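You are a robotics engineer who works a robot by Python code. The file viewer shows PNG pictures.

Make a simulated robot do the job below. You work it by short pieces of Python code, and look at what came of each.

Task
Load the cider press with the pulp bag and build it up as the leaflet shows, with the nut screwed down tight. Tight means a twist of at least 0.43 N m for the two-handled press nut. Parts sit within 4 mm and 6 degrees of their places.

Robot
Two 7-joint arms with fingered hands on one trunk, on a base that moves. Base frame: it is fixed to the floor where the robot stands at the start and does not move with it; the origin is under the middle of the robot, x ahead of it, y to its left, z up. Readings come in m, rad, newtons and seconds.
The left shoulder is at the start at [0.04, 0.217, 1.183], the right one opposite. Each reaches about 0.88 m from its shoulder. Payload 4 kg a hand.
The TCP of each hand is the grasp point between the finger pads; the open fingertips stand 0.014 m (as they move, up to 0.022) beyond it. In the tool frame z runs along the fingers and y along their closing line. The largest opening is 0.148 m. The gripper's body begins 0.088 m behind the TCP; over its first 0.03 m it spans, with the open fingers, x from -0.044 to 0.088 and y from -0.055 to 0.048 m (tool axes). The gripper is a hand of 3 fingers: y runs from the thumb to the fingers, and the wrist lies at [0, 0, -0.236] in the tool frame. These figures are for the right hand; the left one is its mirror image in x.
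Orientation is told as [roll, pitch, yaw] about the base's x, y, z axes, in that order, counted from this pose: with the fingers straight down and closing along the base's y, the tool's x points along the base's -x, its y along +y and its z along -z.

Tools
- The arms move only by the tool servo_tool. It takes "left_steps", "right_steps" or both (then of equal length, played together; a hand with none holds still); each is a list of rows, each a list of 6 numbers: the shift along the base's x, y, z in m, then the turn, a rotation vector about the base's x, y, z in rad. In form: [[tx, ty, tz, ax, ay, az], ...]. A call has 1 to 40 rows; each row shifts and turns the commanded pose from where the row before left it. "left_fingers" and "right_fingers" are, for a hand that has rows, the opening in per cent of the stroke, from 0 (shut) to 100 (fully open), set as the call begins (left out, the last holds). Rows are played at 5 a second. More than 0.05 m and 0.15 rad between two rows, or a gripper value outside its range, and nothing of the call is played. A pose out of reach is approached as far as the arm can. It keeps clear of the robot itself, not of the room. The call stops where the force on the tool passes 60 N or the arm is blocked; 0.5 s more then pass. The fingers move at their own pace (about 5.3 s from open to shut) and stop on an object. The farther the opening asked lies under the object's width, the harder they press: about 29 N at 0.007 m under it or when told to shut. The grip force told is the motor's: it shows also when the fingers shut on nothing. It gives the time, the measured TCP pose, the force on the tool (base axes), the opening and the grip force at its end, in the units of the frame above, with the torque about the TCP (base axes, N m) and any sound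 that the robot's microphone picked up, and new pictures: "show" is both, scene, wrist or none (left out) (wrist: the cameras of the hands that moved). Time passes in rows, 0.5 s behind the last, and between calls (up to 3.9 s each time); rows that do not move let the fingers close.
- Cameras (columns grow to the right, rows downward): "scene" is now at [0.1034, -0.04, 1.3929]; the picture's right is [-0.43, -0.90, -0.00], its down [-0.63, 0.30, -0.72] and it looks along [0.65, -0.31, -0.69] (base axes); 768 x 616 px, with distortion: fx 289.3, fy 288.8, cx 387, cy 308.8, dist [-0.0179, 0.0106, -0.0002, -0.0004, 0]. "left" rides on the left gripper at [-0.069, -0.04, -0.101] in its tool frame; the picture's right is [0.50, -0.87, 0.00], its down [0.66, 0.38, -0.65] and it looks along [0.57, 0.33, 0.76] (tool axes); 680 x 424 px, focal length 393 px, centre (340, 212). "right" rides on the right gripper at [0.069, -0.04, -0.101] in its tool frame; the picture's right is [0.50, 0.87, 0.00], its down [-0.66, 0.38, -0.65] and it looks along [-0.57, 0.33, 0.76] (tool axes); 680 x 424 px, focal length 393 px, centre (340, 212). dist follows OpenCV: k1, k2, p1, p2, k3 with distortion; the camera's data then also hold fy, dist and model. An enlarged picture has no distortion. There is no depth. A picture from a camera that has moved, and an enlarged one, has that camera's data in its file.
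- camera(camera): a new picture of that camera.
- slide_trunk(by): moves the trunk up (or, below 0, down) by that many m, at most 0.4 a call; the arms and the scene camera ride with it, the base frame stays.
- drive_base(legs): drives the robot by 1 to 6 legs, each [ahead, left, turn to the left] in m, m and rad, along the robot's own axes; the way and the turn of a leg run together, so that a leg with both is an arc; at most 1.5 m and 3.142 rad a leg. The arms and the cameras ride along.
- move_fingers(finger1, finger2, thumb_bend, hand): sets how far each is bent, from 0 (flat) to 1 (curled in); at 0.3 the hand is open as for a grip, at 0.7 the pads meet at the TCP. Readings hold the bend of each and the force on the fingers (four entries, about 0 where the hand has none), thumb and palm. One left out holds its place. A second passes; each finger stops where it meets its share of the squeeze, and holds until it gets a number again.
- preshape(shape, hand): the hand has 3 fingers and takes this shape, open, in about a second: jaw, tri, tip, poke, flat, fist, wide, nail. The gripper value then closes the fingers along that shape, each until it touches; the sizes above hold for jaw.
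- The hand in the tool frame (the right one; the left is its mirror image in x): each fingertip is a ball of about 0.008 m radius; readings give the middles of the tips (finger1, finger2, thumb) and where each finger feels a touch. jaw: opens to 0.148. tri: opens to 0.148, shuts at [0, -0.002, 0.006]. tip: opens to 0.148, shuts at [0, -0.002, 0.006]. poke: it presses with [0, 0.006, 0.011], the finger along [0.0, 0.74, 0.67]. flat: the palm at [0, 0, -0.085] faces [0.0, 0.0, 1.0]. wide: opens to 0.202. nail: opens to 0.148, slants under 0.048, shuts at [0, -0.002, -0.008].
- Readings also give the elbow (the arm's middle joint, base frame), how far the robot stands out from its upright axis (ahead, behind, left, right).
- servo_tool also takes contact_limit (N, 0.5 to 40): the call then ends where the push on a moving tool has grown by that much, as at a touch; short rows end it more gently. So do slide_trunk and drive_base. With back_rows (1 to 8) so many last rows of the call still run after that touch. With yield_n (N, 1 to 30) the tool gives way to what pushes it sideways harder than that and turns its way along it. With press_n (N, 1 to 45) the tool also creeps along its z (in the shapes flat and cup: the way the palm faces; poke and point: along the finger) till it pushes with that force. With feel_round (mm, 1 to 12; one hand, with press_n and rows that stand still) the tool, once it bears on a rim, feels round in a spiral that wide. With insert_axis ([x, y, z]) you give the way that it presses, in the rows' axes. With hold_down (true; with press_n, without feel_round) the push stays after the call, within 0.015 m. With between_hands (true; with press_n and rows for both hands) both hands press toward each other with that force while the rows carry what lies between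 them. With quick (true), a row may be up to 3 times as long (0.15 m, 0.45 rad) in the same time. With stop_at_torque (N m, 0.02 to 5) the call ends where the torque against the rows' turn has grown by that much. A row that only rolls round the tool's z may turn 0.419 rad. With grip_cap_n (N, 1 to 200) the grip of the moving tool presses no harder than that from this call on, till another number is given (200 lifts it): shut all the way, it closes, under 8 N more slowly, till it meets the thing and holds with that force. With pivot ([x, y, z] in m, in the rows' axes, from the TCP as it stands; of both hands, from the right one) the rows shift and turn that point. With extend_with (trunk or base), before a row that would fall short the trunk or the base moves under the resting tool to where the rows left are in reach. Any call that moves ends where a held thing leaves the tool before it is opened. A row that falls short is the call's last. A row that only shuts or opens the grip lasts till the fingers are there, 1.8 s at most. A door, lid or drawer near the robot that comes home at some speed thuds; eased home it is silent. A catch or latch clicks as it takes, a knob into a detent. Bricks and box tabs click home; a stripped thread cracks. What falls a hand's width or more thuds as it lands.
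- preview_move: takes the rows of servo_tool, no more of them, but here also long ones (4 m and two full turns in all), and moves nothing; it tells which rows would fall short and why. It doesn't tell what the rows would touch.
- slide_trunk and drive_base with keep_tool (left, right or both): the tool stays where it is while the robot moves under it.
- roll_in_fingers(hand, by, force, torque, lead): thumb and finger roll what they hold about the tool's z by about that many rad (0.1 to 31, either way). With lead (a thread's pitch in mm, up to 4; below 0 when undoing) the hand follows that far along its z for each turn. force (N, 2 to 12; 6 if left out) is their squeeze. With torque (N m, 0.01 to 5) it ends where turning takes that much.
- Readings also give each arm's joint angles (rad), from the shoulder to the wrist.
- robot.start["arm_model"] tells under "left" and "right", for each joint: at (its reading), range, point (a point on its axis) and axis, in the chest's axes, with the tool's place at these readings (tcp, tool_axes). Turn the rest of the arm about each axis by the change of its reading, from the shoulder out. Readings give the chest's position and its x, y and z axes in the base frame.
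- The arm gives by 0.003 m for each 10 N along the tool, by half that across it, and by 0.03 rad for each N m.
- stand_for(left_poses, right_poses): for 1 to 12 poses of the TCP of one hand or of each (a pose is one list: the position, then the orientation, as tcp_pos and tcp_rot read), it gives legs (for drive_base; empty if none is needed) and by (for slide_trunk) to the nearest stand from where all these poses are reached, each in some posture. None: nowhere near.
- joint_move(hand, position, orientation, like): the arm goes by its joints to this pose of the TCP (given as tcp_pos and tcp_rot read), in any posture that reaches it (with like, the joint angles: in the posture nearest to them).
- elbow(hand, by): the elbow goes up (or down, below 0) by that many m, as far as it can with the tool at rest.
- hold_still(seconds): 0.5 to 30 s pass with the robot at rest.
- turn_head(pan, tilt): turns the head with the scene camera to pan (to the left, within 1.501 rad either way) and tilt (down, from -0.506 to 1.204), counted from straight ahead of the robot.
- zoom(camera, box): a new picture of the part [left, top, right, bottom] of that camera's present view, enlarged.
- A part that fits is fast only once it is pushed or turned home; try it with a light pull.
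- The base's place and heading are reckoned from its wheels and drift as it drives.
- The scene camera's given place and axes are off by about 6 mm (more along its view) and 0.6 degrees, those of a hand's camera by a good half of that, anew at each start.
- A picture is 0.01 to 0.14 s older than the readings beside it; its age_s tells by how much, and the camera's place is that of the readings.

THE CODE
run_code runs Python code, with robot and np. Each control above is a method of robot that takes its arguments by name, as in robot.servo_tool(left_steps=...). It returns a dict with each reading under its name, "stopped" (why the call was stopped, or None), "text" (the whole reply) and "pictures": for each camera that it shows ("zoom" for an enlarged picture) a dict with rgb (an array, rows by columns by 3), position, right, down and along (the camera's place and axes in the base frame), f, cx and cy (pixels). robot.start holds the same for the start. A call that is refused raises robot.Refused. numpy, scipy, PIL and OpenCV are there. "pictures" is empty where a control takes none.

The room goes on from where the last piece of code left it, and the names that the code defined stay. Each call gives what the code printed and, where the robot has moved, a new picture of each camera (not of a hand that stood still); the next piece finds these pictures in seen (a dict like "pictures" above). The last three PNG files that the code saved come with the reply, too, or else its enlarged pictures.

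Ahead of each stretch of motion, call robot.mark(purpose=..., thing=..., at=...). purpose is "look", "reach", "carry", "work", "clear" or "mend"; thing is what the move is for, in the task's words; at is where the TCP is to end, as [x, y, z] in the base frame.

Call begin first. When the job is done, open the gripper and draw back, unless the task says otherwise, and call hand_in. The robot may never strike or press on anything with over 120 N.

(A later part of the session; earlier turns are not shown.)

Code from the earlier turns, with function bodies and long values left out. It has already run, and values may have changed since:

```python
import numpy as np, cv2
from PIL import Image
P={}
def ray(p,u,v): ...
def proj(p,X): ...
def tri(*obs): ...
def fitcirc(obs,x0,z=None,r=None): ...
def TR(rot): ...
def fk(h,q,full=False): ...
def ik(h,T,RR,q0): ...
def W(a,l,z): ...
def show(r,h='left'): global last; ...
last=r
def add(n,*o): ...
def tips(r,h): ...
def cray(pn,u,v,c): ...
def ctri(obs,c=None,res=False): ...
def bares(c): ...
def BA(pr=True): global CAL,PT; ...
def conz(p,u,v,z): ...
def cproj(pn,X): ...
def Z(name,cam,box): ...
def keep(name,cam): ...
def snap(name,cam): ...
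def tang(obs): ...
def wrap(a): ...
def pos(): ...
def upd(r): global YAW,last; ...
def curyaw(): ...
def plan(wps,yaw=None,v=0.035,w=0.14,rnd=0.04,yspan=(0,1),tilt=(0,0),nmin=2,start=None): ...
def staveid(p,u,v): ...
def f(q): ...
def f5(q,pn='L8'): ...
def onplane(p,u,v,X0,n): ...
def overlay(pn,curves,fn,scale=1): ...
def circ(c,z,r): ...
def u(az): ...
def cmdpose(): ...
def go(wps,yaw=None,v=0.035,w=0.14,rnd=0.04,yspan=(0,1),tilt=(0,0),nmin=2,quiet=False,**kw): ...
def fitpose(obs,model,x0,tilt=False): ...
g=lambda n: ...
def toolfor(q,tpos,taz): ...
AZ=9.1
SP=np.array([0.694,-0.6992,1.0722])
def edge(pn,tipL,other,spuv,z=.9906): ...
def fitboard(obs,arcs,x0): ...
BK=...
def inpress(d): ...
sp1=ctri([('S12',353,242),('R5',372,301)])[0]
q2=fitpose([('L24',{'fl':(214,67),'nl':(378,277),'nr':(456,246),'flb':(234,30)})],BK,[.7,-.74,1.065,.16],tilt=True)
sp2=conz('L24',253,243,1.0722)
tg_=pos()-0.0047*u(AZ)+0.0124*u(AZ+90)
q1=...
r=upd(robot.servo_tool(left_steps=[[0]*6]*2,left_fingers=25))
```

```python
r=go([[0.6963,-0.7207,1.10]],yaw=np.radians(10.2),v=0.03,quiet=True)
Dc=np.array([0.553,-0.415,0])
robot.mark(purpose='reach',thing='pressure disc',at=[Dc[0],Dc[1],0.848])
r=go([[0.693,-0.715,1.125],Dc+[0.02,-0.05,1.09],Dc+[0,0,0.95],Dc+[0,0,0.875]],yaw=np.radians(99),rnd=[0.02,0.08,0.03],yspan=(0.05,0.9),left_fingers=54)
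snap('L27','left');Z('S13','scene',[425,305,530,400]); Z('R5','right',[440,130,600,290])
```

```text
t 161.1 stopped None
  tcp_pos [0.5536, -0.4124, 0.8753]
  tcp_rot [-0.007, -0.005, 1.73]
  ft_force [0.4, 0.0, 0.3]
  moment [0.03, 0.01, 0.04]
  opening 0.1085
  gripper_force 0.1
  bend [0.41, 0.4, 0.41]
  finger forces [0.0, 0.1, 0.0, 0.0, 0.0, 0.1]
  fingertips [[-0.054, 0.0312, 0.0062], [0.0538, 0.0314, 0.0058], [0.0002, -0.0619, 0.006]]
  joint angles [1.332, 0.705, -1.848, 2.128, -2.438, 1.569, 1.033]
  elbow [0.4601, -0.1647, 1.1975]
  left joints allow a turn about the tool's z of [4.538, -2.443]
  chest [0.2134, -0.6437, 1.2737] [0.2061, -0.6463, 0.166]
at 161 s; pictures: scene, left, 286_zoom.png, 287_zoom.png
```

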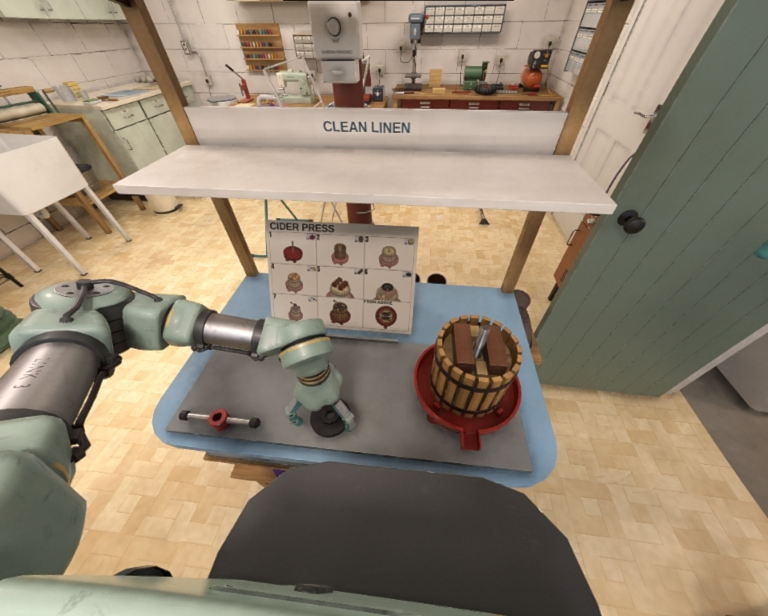

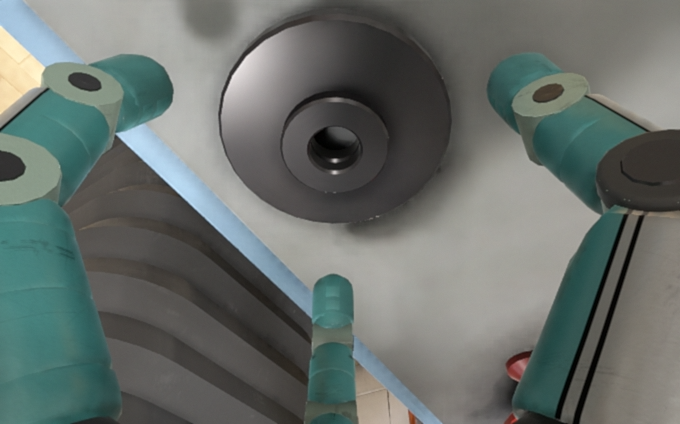

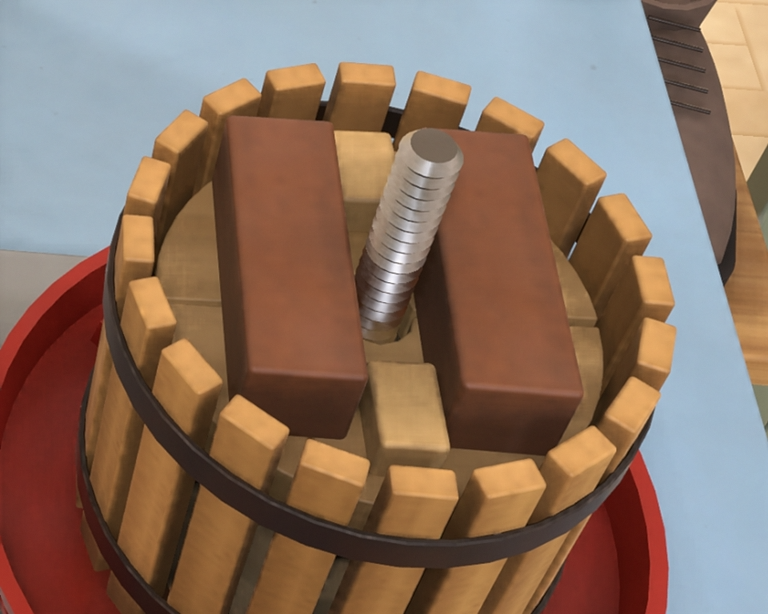

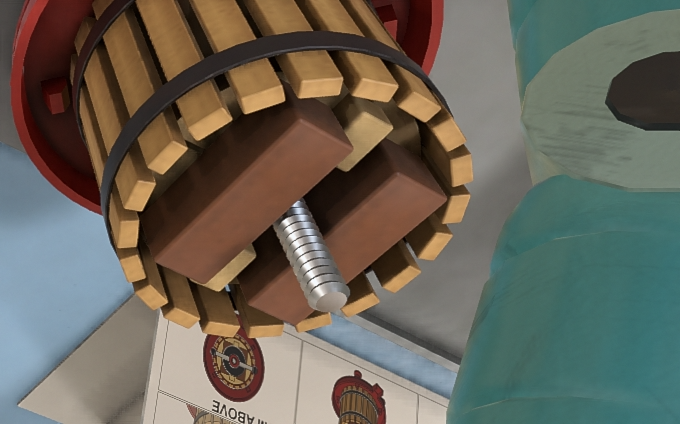

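```python
q1=fitpose([('S13',{'nl':(464,386),'nr':(584,394),'nlb':(441,445),'fr':(539,135)}),('R5',{'nr':(298,117),'nl':(354,146),'fl':(202,286),'fr':(154,261)})],BK,[.7,-.73,1.025,.16]); sp1=ctri([('S13',434,145),('R5',332,302)])[0]; print(sp1,inpress(q1[:3]-sp1))
bt=[(281,147),(296,115),(335,101),(374,116),(389,148),(373,180),(335,194),(296,180)]
c_,e=fitcirc([('L27',bt)],[.55,-.41,.846,.021],z=0.846); print(c_,e)
print(ctri([('L27',335,150),('L22',555,33),('L23',600,71),('L1a',203,98)]))
print('hole',fitcirc([('L27',[(307,150),(335,124),(362,150),(335,174)])],[.55,-.41,.846,.021],z=0.846))
r=go([[c_[0],c_[1]-0.0005,0.866],[c_[0],c_[1]-0.0005,0.842]],yaw=np.radians(99),v=0.003,rnd=0.003,yspan=(0,.3),contact_limit=3)
snap('L28','left');Z('S11','scene',[275,370,375,450])
```

```text
pose [ 0.7007 -0.7306  1.0253] deg [8.4] rms px 2.24
[ 0.6954 -0.6999  1.0726] [ 0.0004 -0.0311 -0.0473]
[ 0.5551 -0.4172  0.846   0.0206] 0.0001
(array([ 0.5543, -0.4151,  0.8451]), [2.2, 1.6, 1.3, 1.2])
hole (array([ 0.5553, -0.4166,  0.846 ,  0.0108]), 0.0002)
t 164.3 stopped stopped in row 14 (left hand): the force on the tool changed by as much as was asked; the commanded pose now lies on the row's line, as far along as the tool got
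  tcp_pos [0.5537, -0.4179, 0.8459]
  tcp_rot [0.005, -0.001, 1.73]
  ft_force [0.8, 0.0, 0.3]
  moment [0.07, 0.02, 0.03]
  opening 0.1086
  gripper_force 0.1
  bend [0.41, 0.4, 0.41]
  finger forces [0.9, 0.1, 0.1, 0.1, 0.1, 0.0]
  fingertips [[-0.054, 0.0312, 0.0062], [0.0538, 0.0314, 0.0058], [0.0002, -0.0619, 0.006]]
  joint angles [1.267, 0.682, -1.854, 2.065, -2.463, 1.525, 1.03]
  elbow [0.4601, -0.1692, 1.1763]
  left_touch [[-0.0576, 0.0299, 0.0148], None, None]
  left joints allow a turn about the tool's z of [4.538, -2.443]
  stopped in row 14 (left hand) the force on the tool changed by as much as was asked; the commanded pose now lies on the row's line, as far along as the tool got
  chest [0.2136, -0.6438, 1.2737] [0.2061, -0.6463, 0.166]
at 164 s; pictures: scene, left, 292_zoom.png
```

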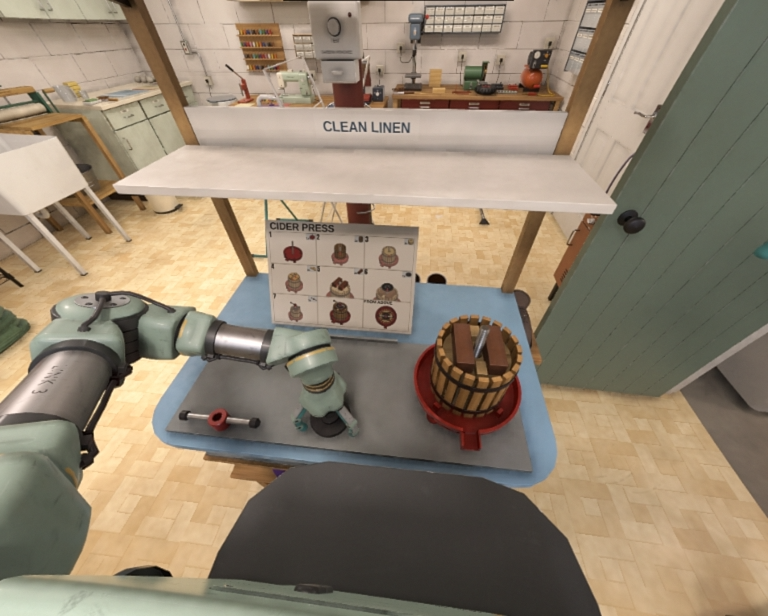

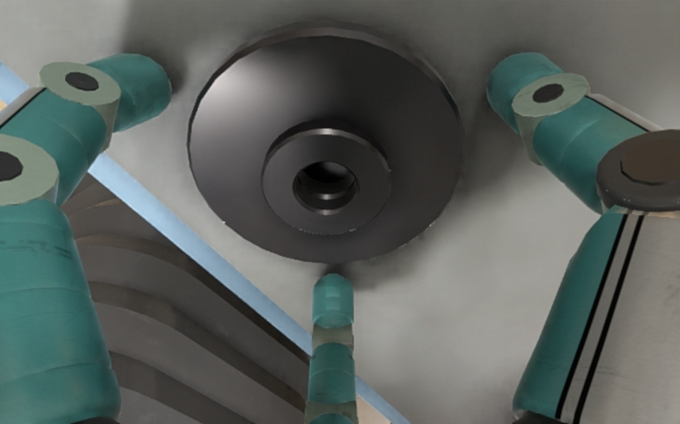

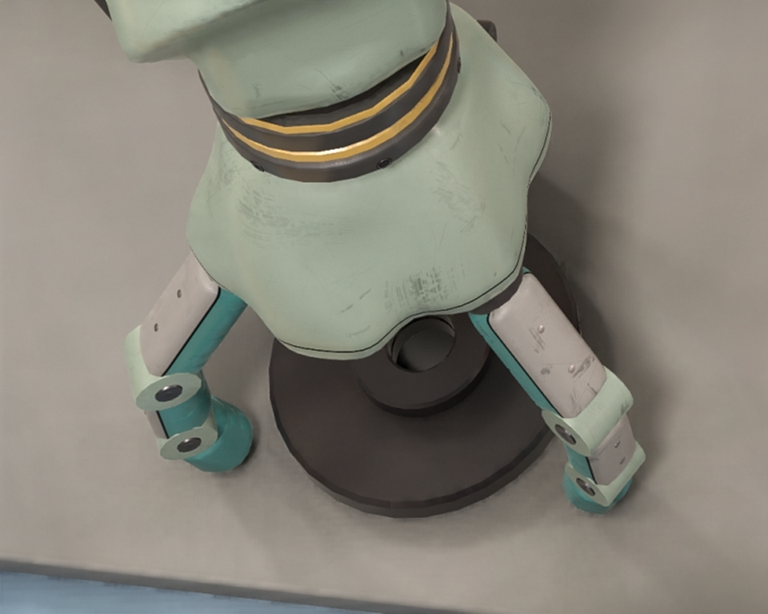

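```python
r=upd(robot.servo_tool(left_steps=[[0]*6]*3,left_fingers=0,grip_cap_n=18)); show(r)
snap('L28','left'); ST28=last; Image.fromarray(P['L28']['rgb']).save('l28.png')
Z('S11','scene',[275,370,375,450])
```

```text
t 167.2 stopped None
  tcp_pos [0.5532, -0.4174, 0.8462]
  tcp_rot [0.006, 0.003, 1.734]
  ft_force [-1.9, 1.1, 2.3]
  moment [-0.03, 0.01, 0.01]
  opening 0.083
  gripper_force 18.1
  bend [0.47, 0.49, 0.47]
  finger forces [16.6, 15.6, 0.1, 0.0, 14.6, 0.0]
  fingertips [[-0.0444, 0.0248, 0.0061], [0.0416, 0.0242, 0.0055], [0.0001, -0.0498, 0.006]]
  joint angles [1.267, 0.686, -1.852, 2.065, -2.461, 1.524, 1.031]
  elbow [0.4593, -0.1715, 1.1748]
  left_mean force [-0.35, 0.33, 0.9]
  left_touch [[-0.0396, 0.0236, 0.0073], [0.0362, 0.0225, 0.0072], [-0.0004, -0.0449, 0.0053]]
  right_mean force [-0.18, -0.07, 0.0]
  left joints allow a turn about the tool's z of [4.538, -2.443]
  chest [0.2131, -0.6438, 1.2737] [0.2061, -0.6463, 0.166]
at 167 s; pictures: scene, left, l28.png
```

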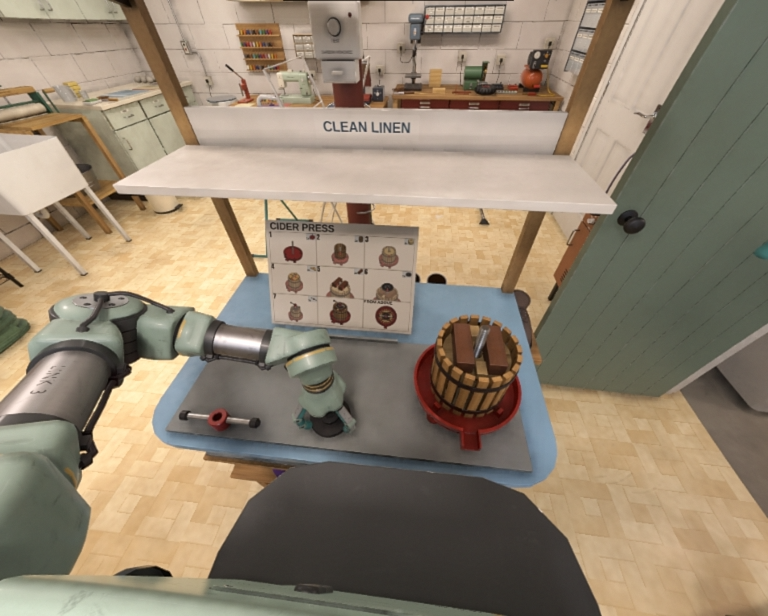

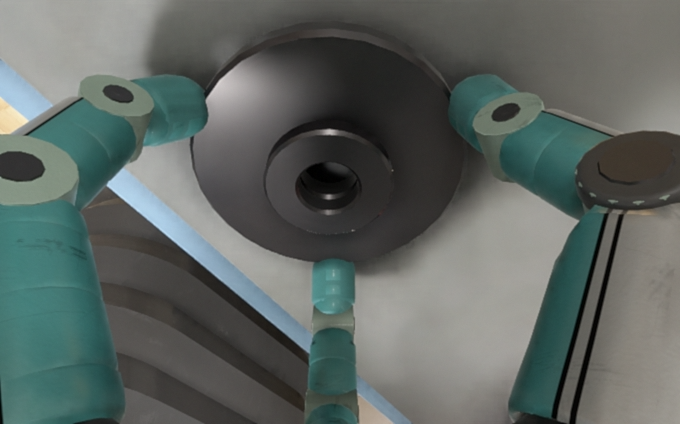

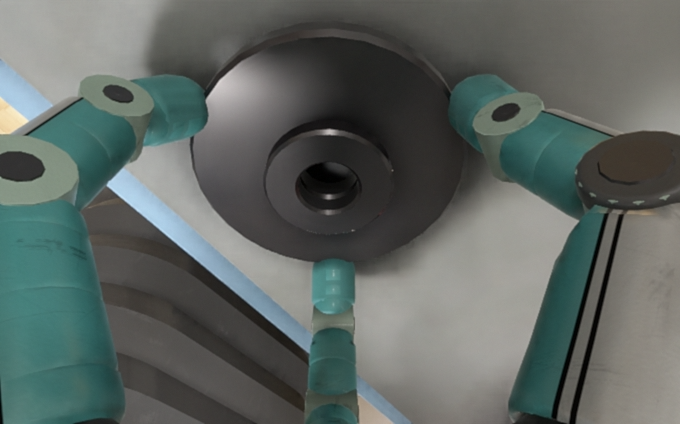

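```python
robot.mark(purpose='carry',thing='pressure disc',at=[SP[0],SP[1],1.04])
r=go([pos()+[0,0,0.025]],yaw=np.radians(99),v=0.01)
assert r['left_ft_force'][2]<-1.5 and r['left_opening']>0.08 and not r['stopped']
r=go([[0.56,-0.43,1.04],[0.66,-0.63,1.14],[SP[0],SP[1]-0.001,1.125],[SP[0],SP[1]-0.001,1.099]],yaw=np.radians(99),v=0.03,rnd=[0.08,0.04,0.015])
snap('L29','left');Z('S12','scene',[430,275,550,385]); Z('R5','right',[440,160,600,310])
```

```text
t 168.2 stopped stopped in row 4 (left hand): the held thing left the tool; the commanded pose is now the measured one
  tcp_pos [0.5535, -0.417, 0.8694]
  tcp_rot [-0.002, 0.001, 1.722]
  ft_force [-0.4, 0.5, -0.4]
  moment [-0.01, 0.0, 0.03]
  opening 0.0426
  gripper_force 0.1
  bend [0.61, 0.62, 0.57]
  finger forces [0.0, 0.0, 0.0, 0.1, 0.0, 0.0]
  fingertips [[-0.0221, 0.0133, 0.005], [0.0208, 0.0114, 0.0054], [-0.0001, -0.0295, 0.0049]]
  joint angles [1.311, 0.698, -1.841, 2.117, -2.447, 1.562, 1.028]
  elbow [0.4608, -0.1635, 1.1875]
  left joints allow a turn about the tool's z of [4.538, -2.443]
  stopped in row 4 (left hand) the held thing left the tool; the commanded pose is now the measured one
  chest [0.2137, -0.6438, 1.2737] [0.2061, -0.6463, 0.166]
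Traceback (most recent call last):
  File "code84", line 3, in <module>
    assert r['left_ft_force'][2]<-1.5 and r['left_opening']>0.08 and not r['stopped']
           ^^^^^^^^^^^^^^^^^^^^^^^^^^^^^^^^^^^^^^^^^^^^^^^^^^^^^^^^^^^^^^^^^^^^^^^^^^
AssertionError
at 168 s; pictures: scene, left
```

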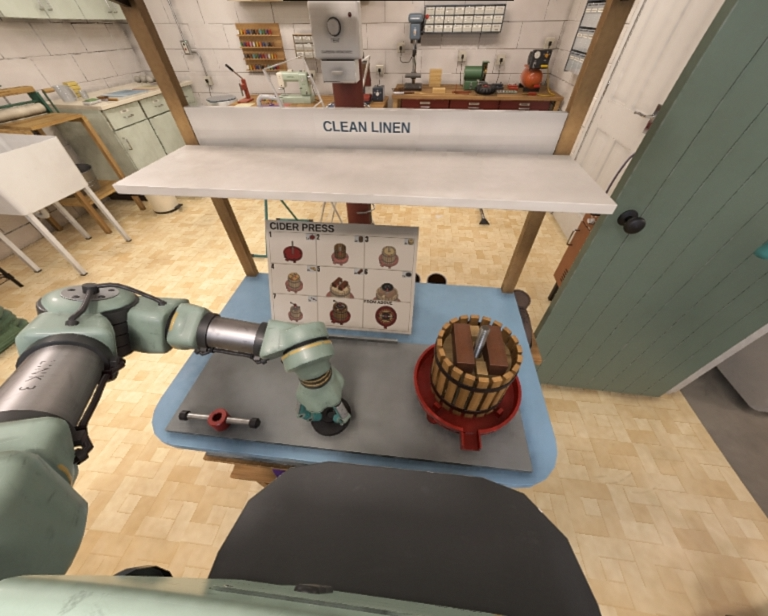

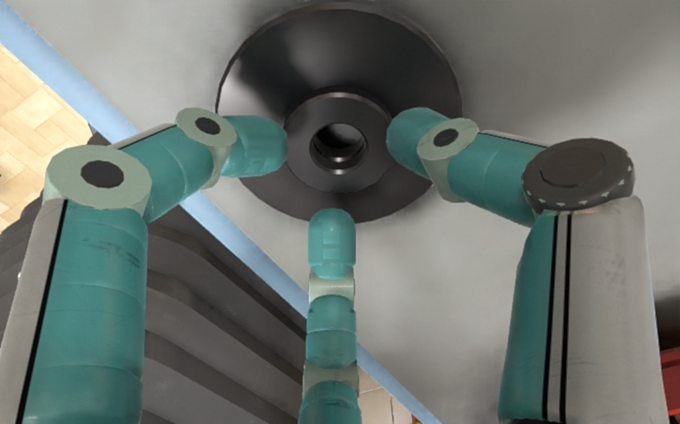

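```python
Z('L30','left',[210,0,470,200]); Z('L31','left',[290,0,390,110]); Z('L32','left',[290,80,390,200])
r=robot.camera(camera='left'); print(r.keys())
```

```text
dict_keys(['stopped', 'text', 'taken', 'pictures'])
at 170 s; pictures: 301_zoom.png, 302_zoom.png, 303_zoom.png
```

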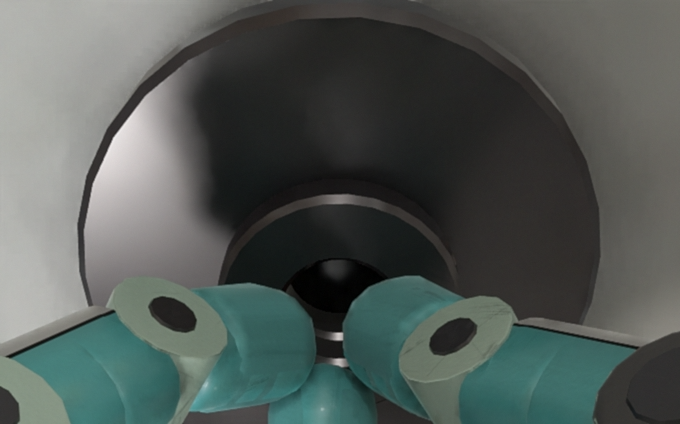

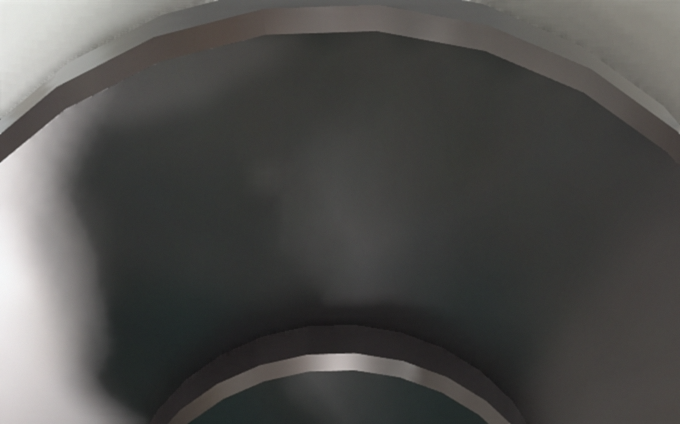

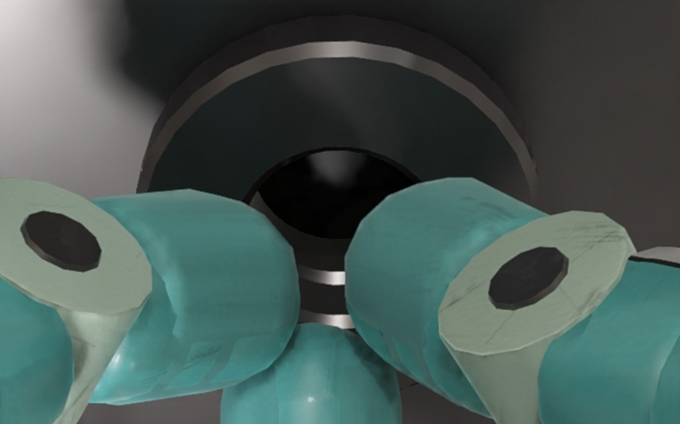

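```python
keep('L33','left')
c_,e=fitcirc([('L33',[(309,146),(338,121),(367,146),(338,172)])],[.55,-.41,.846,.0108],z=0.846); print(c_,e)
def prof(pn,uu,vs,c,rs):
    out=[]
    for v,rr in zip(vs,rs):
        o,d=cray(pn,uu,v,CAL); a=d[:2]@d[:2]; b_=2*d[:2]@(o[:2]-c[:2]); cc=(o[:2]-c[:2])@(o[:2]-c[:2])-rr*rr
        t=(-b_-np.sign(rr)*np.sqrt(b_*b_-4*a*cc))/(2*a); out.append(round((o+t*d)[2],4))
    return out
print('boss',prof('L31',340,[324,353,370],c_,[.0212,.0212,.0204]))
print('plate',prof('L31',340,[5,31],c_,[.0456,.0442]))
print('hole far',prof('L32',322,[238,271,284,314,328],c_,[-.0105]*5))
print('s1 plate',prof('s1',222,[514,500,493],np.array([.5537,-.4157]),[.0456,.0456,.0442]),'boss',prof('s1',214,[437,424,419],np.array([.5537,-.4157]),[.0212,.0212,.0204]))
Image.fromarray(cv2.resize(P['s1']['rgb'][280:530,50:370],None,fx=3,fy=3,interpolation=cv2.INTER_CUBIC)).save('d.png')
```

```text
[ 0.5574 -0.4143  0.846   0.0105] 0.0001
boss [np.float64(0.8402), np.float64(0.8463), np.float64(0.8479)]
plate [np.float64(0.8369), np.float64(0.8389)]
hole far [np.float64(0.8286), np.float64(0.8357), np.float64(0.8383), np.float64(0.8442), np.float64(0.8468)]
s1 plate [np.float64(0.8283), np.float64(0.8346), np.float64(0.8363)] boss [np.float64(0.8375), np.float64(0.8433), np.float64(0.8447)]
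at 170 s; pictures: d.png
```

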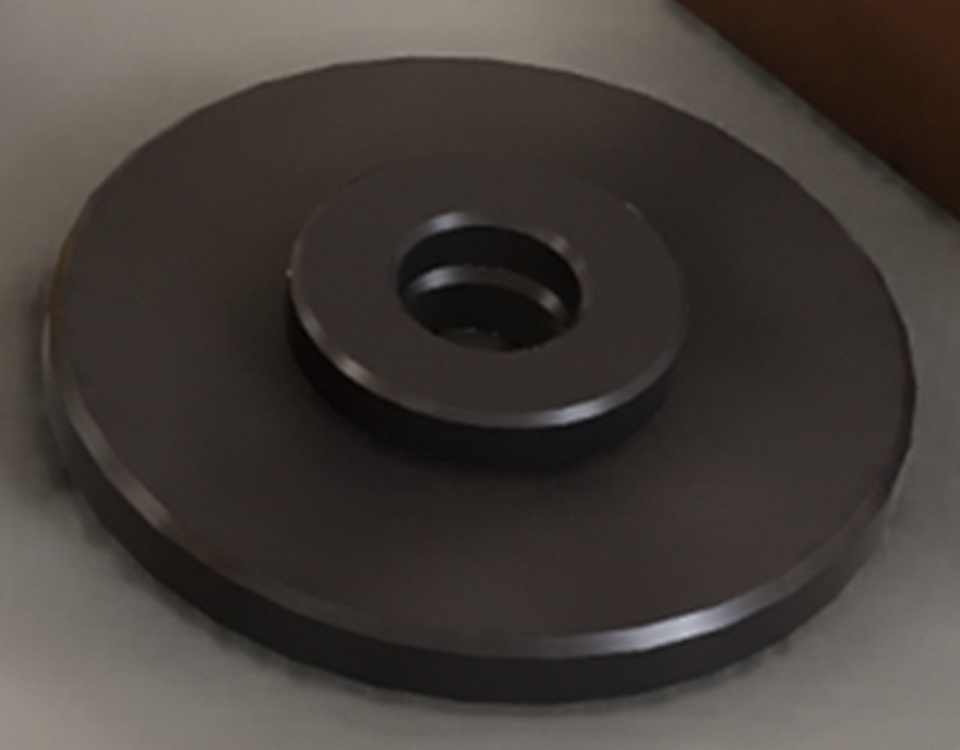

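```python
robot.mark(purpose='mend',thing='pressure disc',at=[0.557,-0.4145,0.845])
r=upd(robot.preshape(shape='nail',hand='left')); show(r)
rows=plan([[0.5568,-0.4143,0.868]],np.radians(99),0.003,0.1,start=cmdpose())
r=upd(robot.servo_tool(left_steps=rows+[[0]*6]*2,left_fingers=35)); show(r)
snap('L28','left');Z('S11','scene',[275,360,385,450])
```

```text
t 170.6 stopped None
  tcp_pos [0.5533, -0.4169, 0.8698]
  tcp_rot [-0.002, -0.001, 1.722]
  ft_force [0.0, 0.8, -0.5]
  moment [-0.01, 0.01, -0.02]
  opening 0.1406
  gripper_force 0.0
  bend [0.33, 0.32, 0.32]
  finger forces [0.0, 0.1, 0.0, 0.1, 0.1, 0.0]
  fingertips [[-0.0653, 0.0373, 0.0092], [0.0679, 0.0393, 0.0065], [0.0001, -0.0781, 0.0074]]
  joint angles [1.311, 0.698, -1.841, 2.117, -2.447, 1.562, 1.028]
  elbow [0.4608, -0.1635, 1.1875]
  chest [0.2134, -0.6438, 1.2737] [0.2061, -0.6463, 0.166]
t 172.2 stopped None
  tcp_pos [0.5565, -0.4141, 0.8679]
  tcp_rot [0.001, 0.001, 1.731]
  ft_force [-0.4, 0.0, -0.7]
  moment [0.03, 0.03, 0.01]
  opening 0.0758
  gripper_force 0.1
  bend [0.53, 0.54, 0.47]
  finger forces [0.0, 0.1, 0.1, 0.0, 0.1, 0.1]
  fingertips [[-0.0345, 0.0198, 0.0025], [0.0343, 0.0194, 0.0024], [0.0008, -0.0495, 0.0058]]
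  joint angles [1.309, 0.7, -1.836, 2.094, -2.435, 1.555, 1.016]
  elbow [0.4608, -0.1635, 1.1875]
  left_mean force [-0.02, 0.02, -0.11]
  right_mean force [-0.01, -0.29, -0.2]
  left joints allow a turn about the tool's z of [4.538, -2.443]
  chest [0.2135, -0.6438, 1.2737] [0.2061, -0.6463, 0.166]
at 172 s; pictures: scene, left, 309_zoom.png
```

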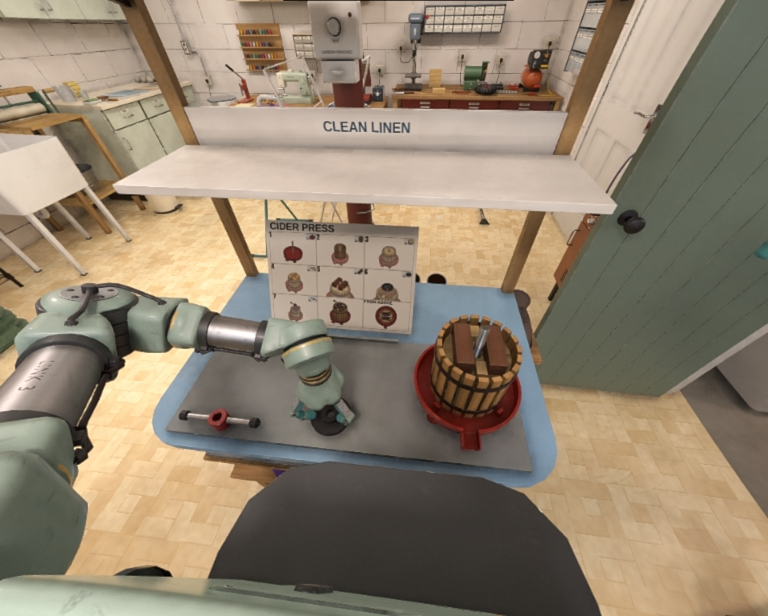

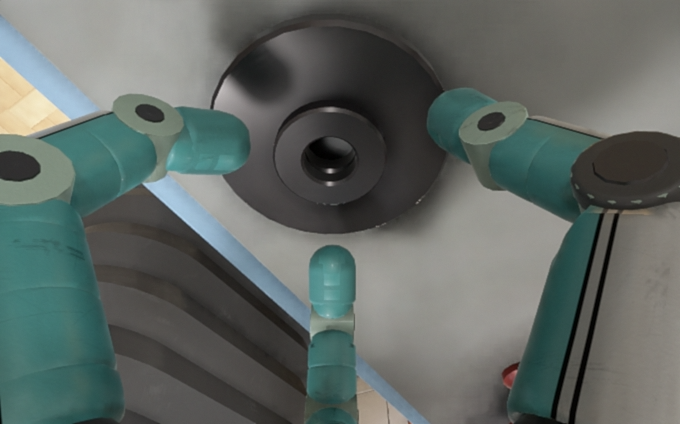

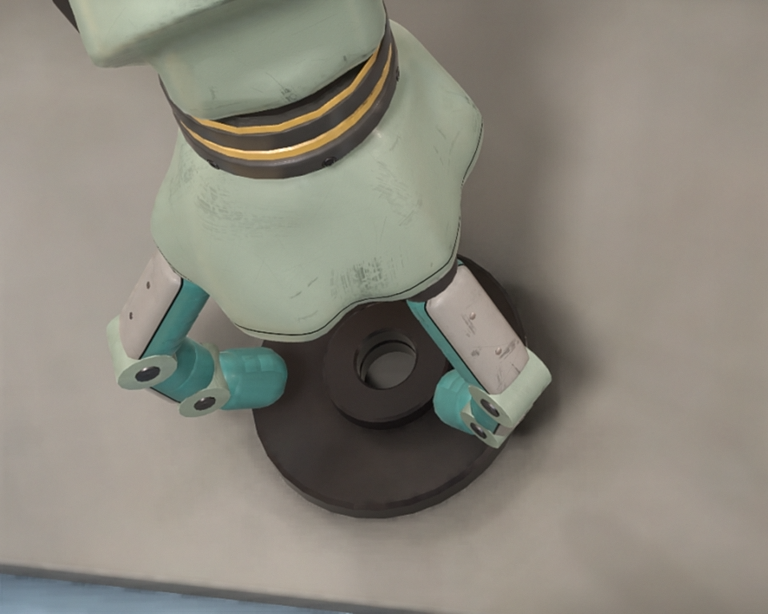

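```python
r=upd(robot.hold_still(seconds=0.5)); show(r)
snap('L28','left');Z('S11','scene',[275,360,385,450]); Z('L30','left',[100,0,580,300])
```

```text
t 173.1 stopped None
  tcp_pos [0.5565, -0.4142, 0.8679]
  tcp_rot [0.001, 0.001, 1.731]
  ft_force [-0.4, -0.5, 1.0]
  moment [0.02, 0.0, 0.0]
  opening 0.0515
  gripper_force 0.1
  bend [0.59, 0.59, 0.48]
  finger forces [0.0, 0.0, 0.1, 0.1, 0.0, 0.0]
  fingertips [[-0.0289, 0.0168, -0.006], [0.0287, 0.0174, -0.0062], [0.0005, -0.0356, -0.0052]]
  joint angles [1.309, 0.7, -1.838, 2.094, -2.435, 1.555, 1.016]
  elbow [0.4608, -0.1635, 1.1875]
  left_mean force [-0.09, -0.02, -0.24]
  right_mean force [0.07, 0.01, 0.0]
  chest [0.2134, -0.6438, 1.2737] [0.2061, -0.6463, 0.166]
at 173 s; pictures: scene, left, 313_zoom.png, 314_zoom.png
```

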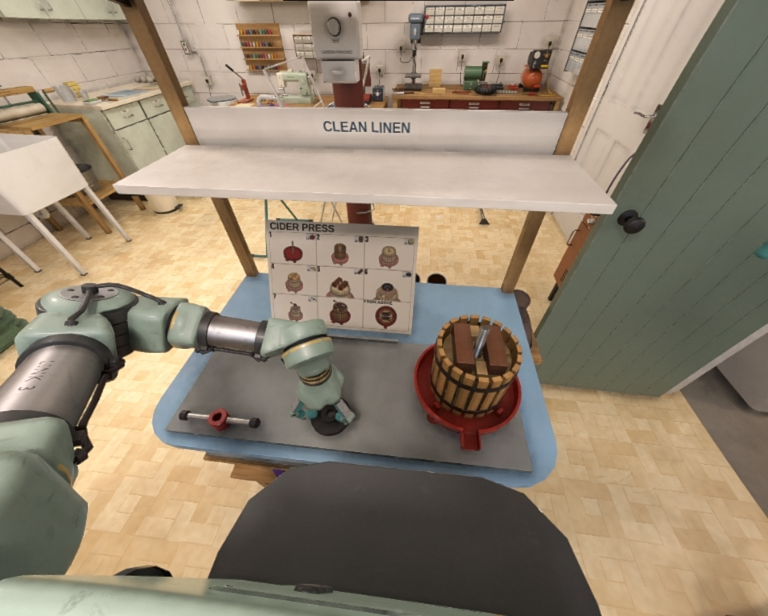

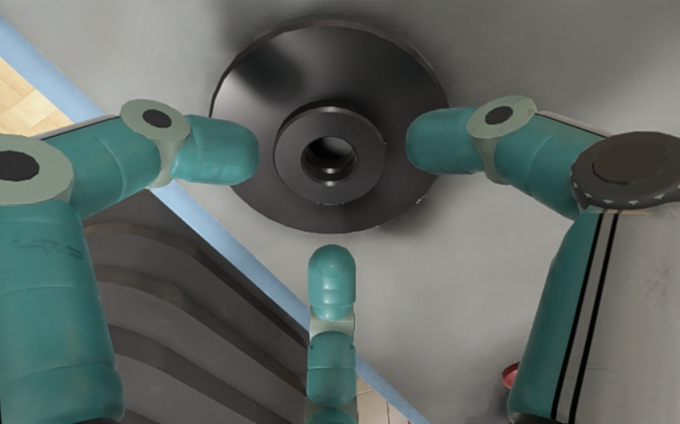

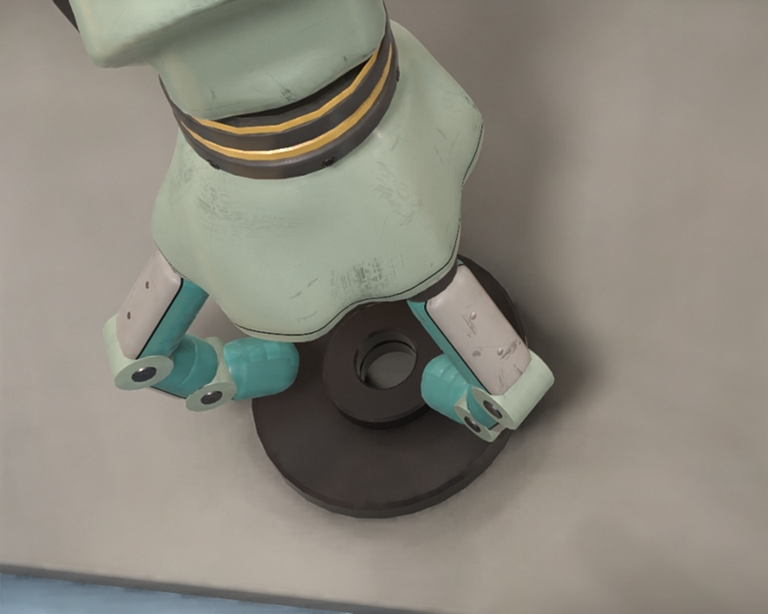

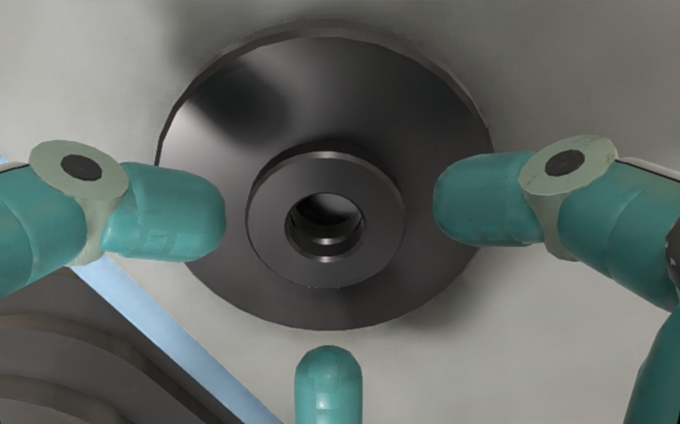

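```python
c_,e=fitcirc([('L30',[(246,222),(270,177),(326,158),(382,178),(405,222),(381,271),(326,290),(270,271)])],[.55,-.41,.846,.021],z=0.847); print(c_,e)
robot.mark(purpose='reach',thing='pressure disc',at=[c_[0],c_[1],0.84])
r=go([[c_[0],c_[1],0.858],[c_[0],c_[1],0.835]],yaw=np.radians(99),v=0.004,rnd=0.003,yspan=(0,.3),contact_limit=3,left_fingers=33)
snap('L28','left');Z('L30','left',[100,0,580,330])
```

```text
[ 0.5585 -0.4159  0.847   0.02  ] 0.0002
t 175.6 stopped stopped in row 10 (left hand): the force on the tool changed by as much as was asked; the commanded pose now lies on the row's line, as far along as the tool got
  tcp_pos [0.5579, -0.4163, 0.8424]
  tcp_rot [0.001, 0.0, 1.723]
  ft_force [0.0, 0.0, 1.3]
  moment [-0.02, 0.0, -0.02]
  opening 0.0492
  gripper_force 0.0
  bend [0.61, 0.61, 0.48]
  finger forces [0.9, 1.0, 0.0, 0.0, 0.0, 0.1]
  fingertips [[-0.0278, 0.0159, -0.0081], [0.0281, 0.0163, -0.0084], [-0.0007, -0.0327, -0.0077]]
  joint angles [1.258, 0.682, -1.848, 2.046, -2.466, 1.518, 1.009]
  elbow [0.4598, -0.1699, 1.173]
  left_touch [[-0.0256, 0.0132, 0.0005], [0.0248, 0.013, 0.0], None]
  left joints allow a turn about the tool's z of [4.538, -2.443]
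  stopped in row 10 (left hand) the force on the tool changed by as much as was asked; the commanded pose now lies on the row's line, as far along as the tool got
  chest [0.2138, -0.6438, 1.2737] [0.2061, -0.6463, 0.166]
at 176 s; pictures: scene, left, 319_zoom.png
```

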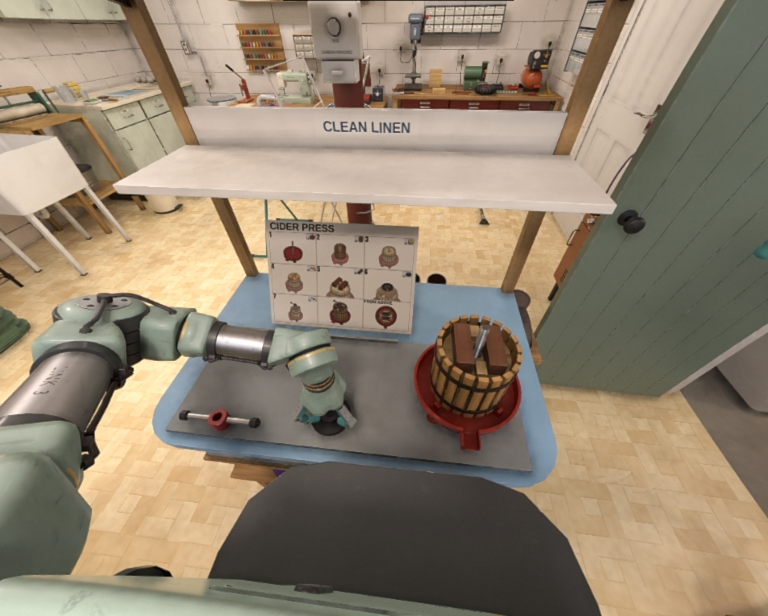

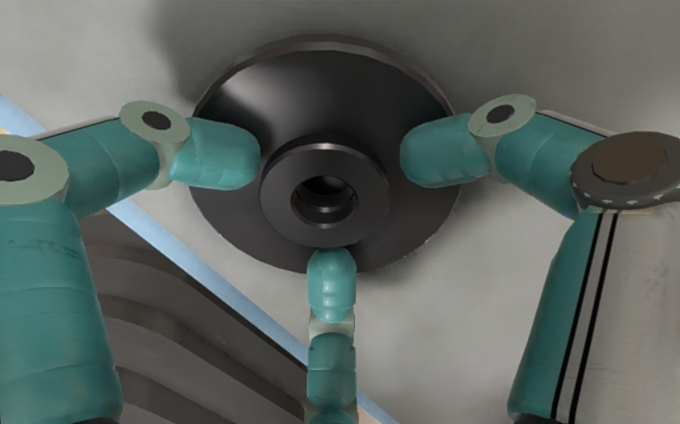

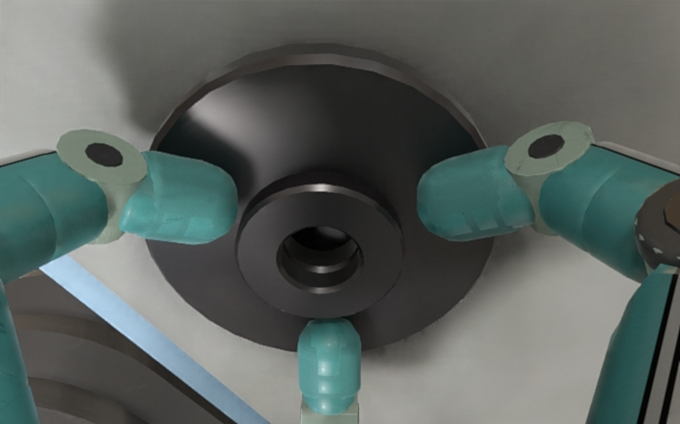

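```python
r=upd(robot.servo_tool(left_steps=[[0]*6]*5,left_fingers=0,grip_cap_n=8,press_n=4)); show(r)
snap('L28','left');Z('L30','left',[100,0,580,330])
```

```text
t 178.2 stopped None
  tcp_pos [0.5576, -0.4163, 0.8413]
  tcp_rot [-0.001, 0.0, 1.723]
  ft_force [-0.1, 1.1, 3.2]
  moment [-0.01, 0.01, 0.03]
  opening 0.0369
  gripper_force 8.4
  bend [0.65, 0.65, 0.54]
  finger forces [8.6, 8.0, 0.0, 0.0, 6.1, 0.0]
  fingertips [[-0.0234, 0.0126, -0.0083], [0.0224, 0.0133, -0.0087], [-0.0007, -0.0247, -0.0091]]
  joint angles [1.253, 0.682, -1.848, 2.044, -2.471, 1.517, 1.012]
  elbow [0.4598, -0.1677, 1.1731]
  left_mean force [-1.73, 1.12, 3.82]
  left_touch [[-0.0177, 0.01, -0.0083], [0.0169, 0.0097, -0.0076], [0.0014, -0.0201, -0.0071]]
  right_mean force [0.33, 0.14, 0.09]
  left joints allow a turn about the tool's z of [4.538, -2.443]
  chest [0.2129, -0.6438, 1.2737] [0.2061, -0.6463, 0.166]
at 178 s; pictures: scene, left, 323_zoom.png
```

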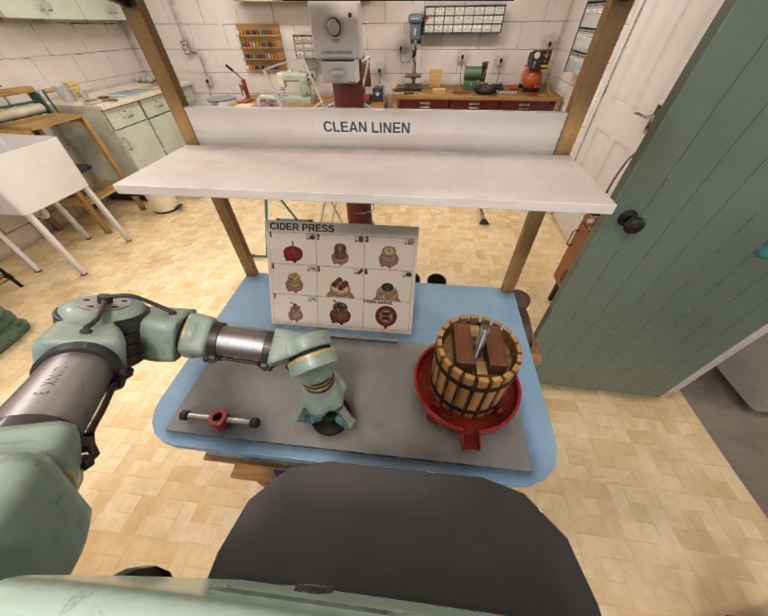

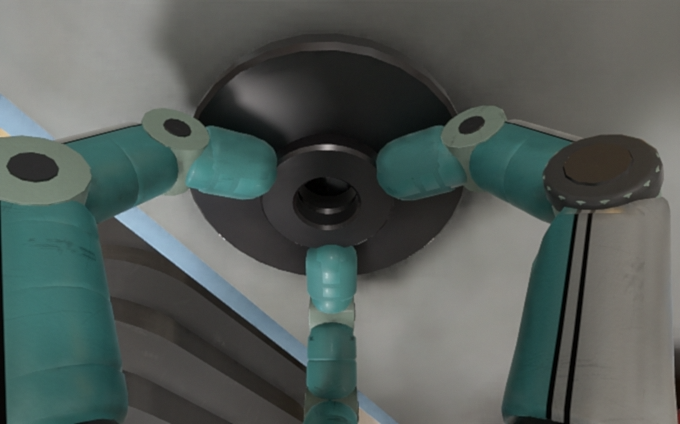

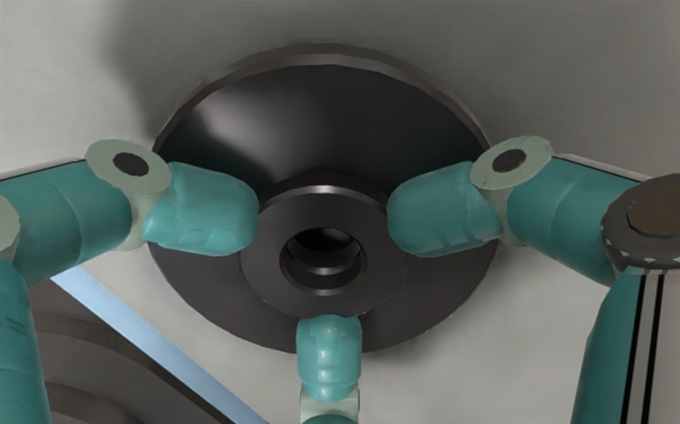

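```python
robot.mark(purpose='carry',thing='pressure disc',at=[SP[0],SP[1],1.036])
r=upd(robot.servo_tool(left_steps=[[0,0,0.003,0,0,0]]*4)); show(r)
snap('L29','left');Z('S11','scene',[275,360,385,450])
```

```text
t 179.8 stopped stopped in row 4 (left hand): the held thing left the tool; the commanded pose is now the measured one
  tcp_pos [0.5581, -0.4159, 0.8516]
  tcp_rot [-0.001, 0.0, 1.723]
  ft_force [0.8, 0.0, -0.3]
  moment [-0.01, 0.0, -0.02]
  opening 0.0245
  gripper_force 0.1
  bend [0.71, 0.71, 0.56]
  finger forces [0.1, 0.1, 0.0, 0.0, 0.0, 0.0]
  fingertips [[-0.014, 0.0084, -0.0096], [0.0139, 0.0092, -0.0097], [0.0005, -0.0192, -0.0093]]
  joint angles [1.274, 0.688, -1.841, 2.065, -2.459, 1.536, 1.011]
  elbow [0.4595, -0.1676, 1.1773]
  left joints allow a turn about the tool's z of [4.538, -2.443]
  stopped in row 4 (left hand) the held thing left the tool; the commanded pose is now the measured one
  chest [0.2134, -0.6439, 1.2737] [0.2061, -0.6463, 0.166]
at 180 s; pictures: scene, left, 327_zoom.png
```

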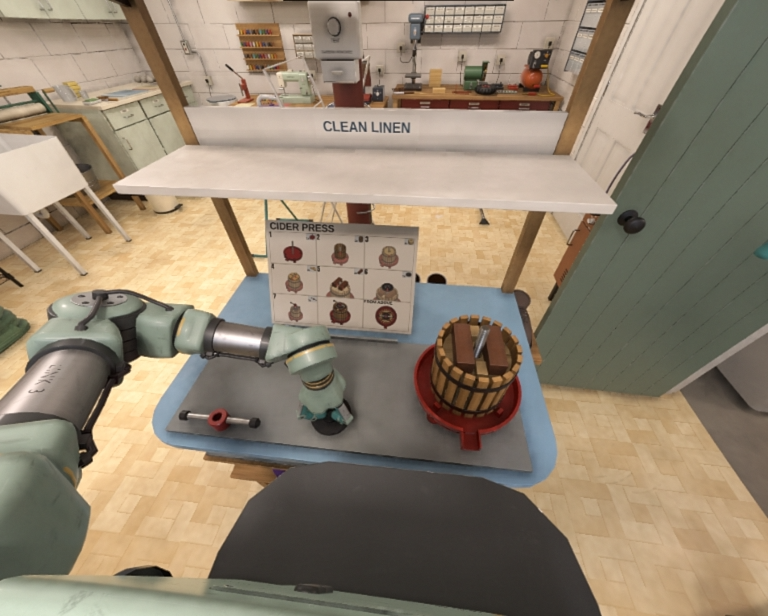

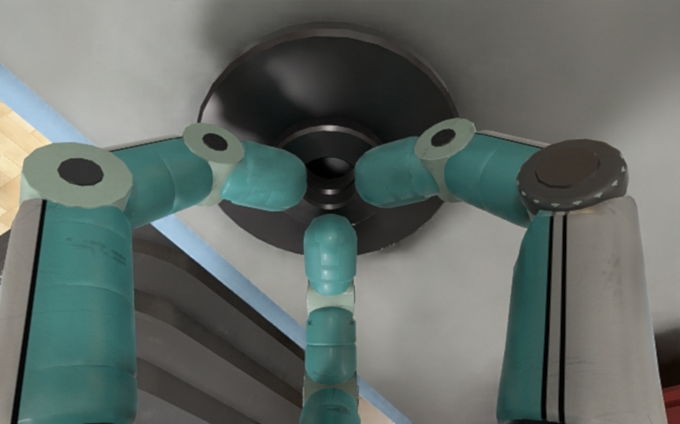

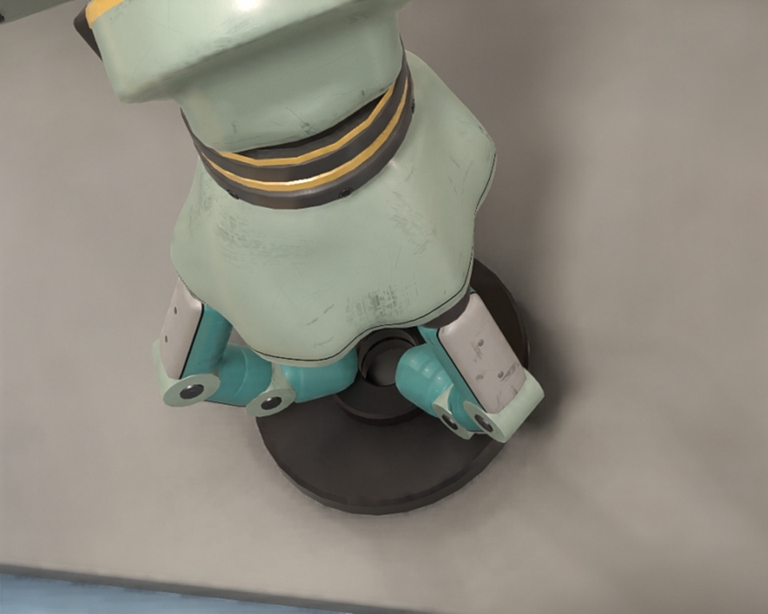

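```python
Z('E1','scene',[140,380,260,470]); Z('E2','scene',[255,420,375,480]); Z('E3','scene',[140,300,290,450])
for k in ('r1','r2'): print(k)
print('mat edge top',[ (conz('r1',*uv,0.8277)@u(10)).round(4) for uv in [(200,12),(450,100),(660,172)]])
print('table edge',[ (conz('r1',*uv,0.818)@u(10)).round(4) for uv in [(330,0),(500,60),(670,122)]],[ (conz('r1',*uv,0.79)@u(10)).round(4) for uv in [(480,2),(670,75)]])
print('left mat',[ (conz('r2',*uv,0.8277)@u(100)).round(4) for uv in [(558,97),(430,247)]],'left table',[ (conz('r2',*uv,0.818)@u(100)).round(4) for uv in [(580,158),(450,298),(345,420)]])
```

```text
r1
r2
mat edge top [np.float64(0.4027), np.float64(0.404), np.float64(0.4045)]
table edge [np.float64(0.3866), np.float64(0.3869), np.float64(0.388)] [np.float64(0.3787), np.float64(0.3807)]
left mat [np.float64(-0.1402), np.float64(-0.1435)] left table [np.float64(-0.0788), np.float64(-0.082), np.float64(-0.0774)]
at 181 s; pictures: 329_zoom.png, 330_zoom.png, 331_zoom.png
```

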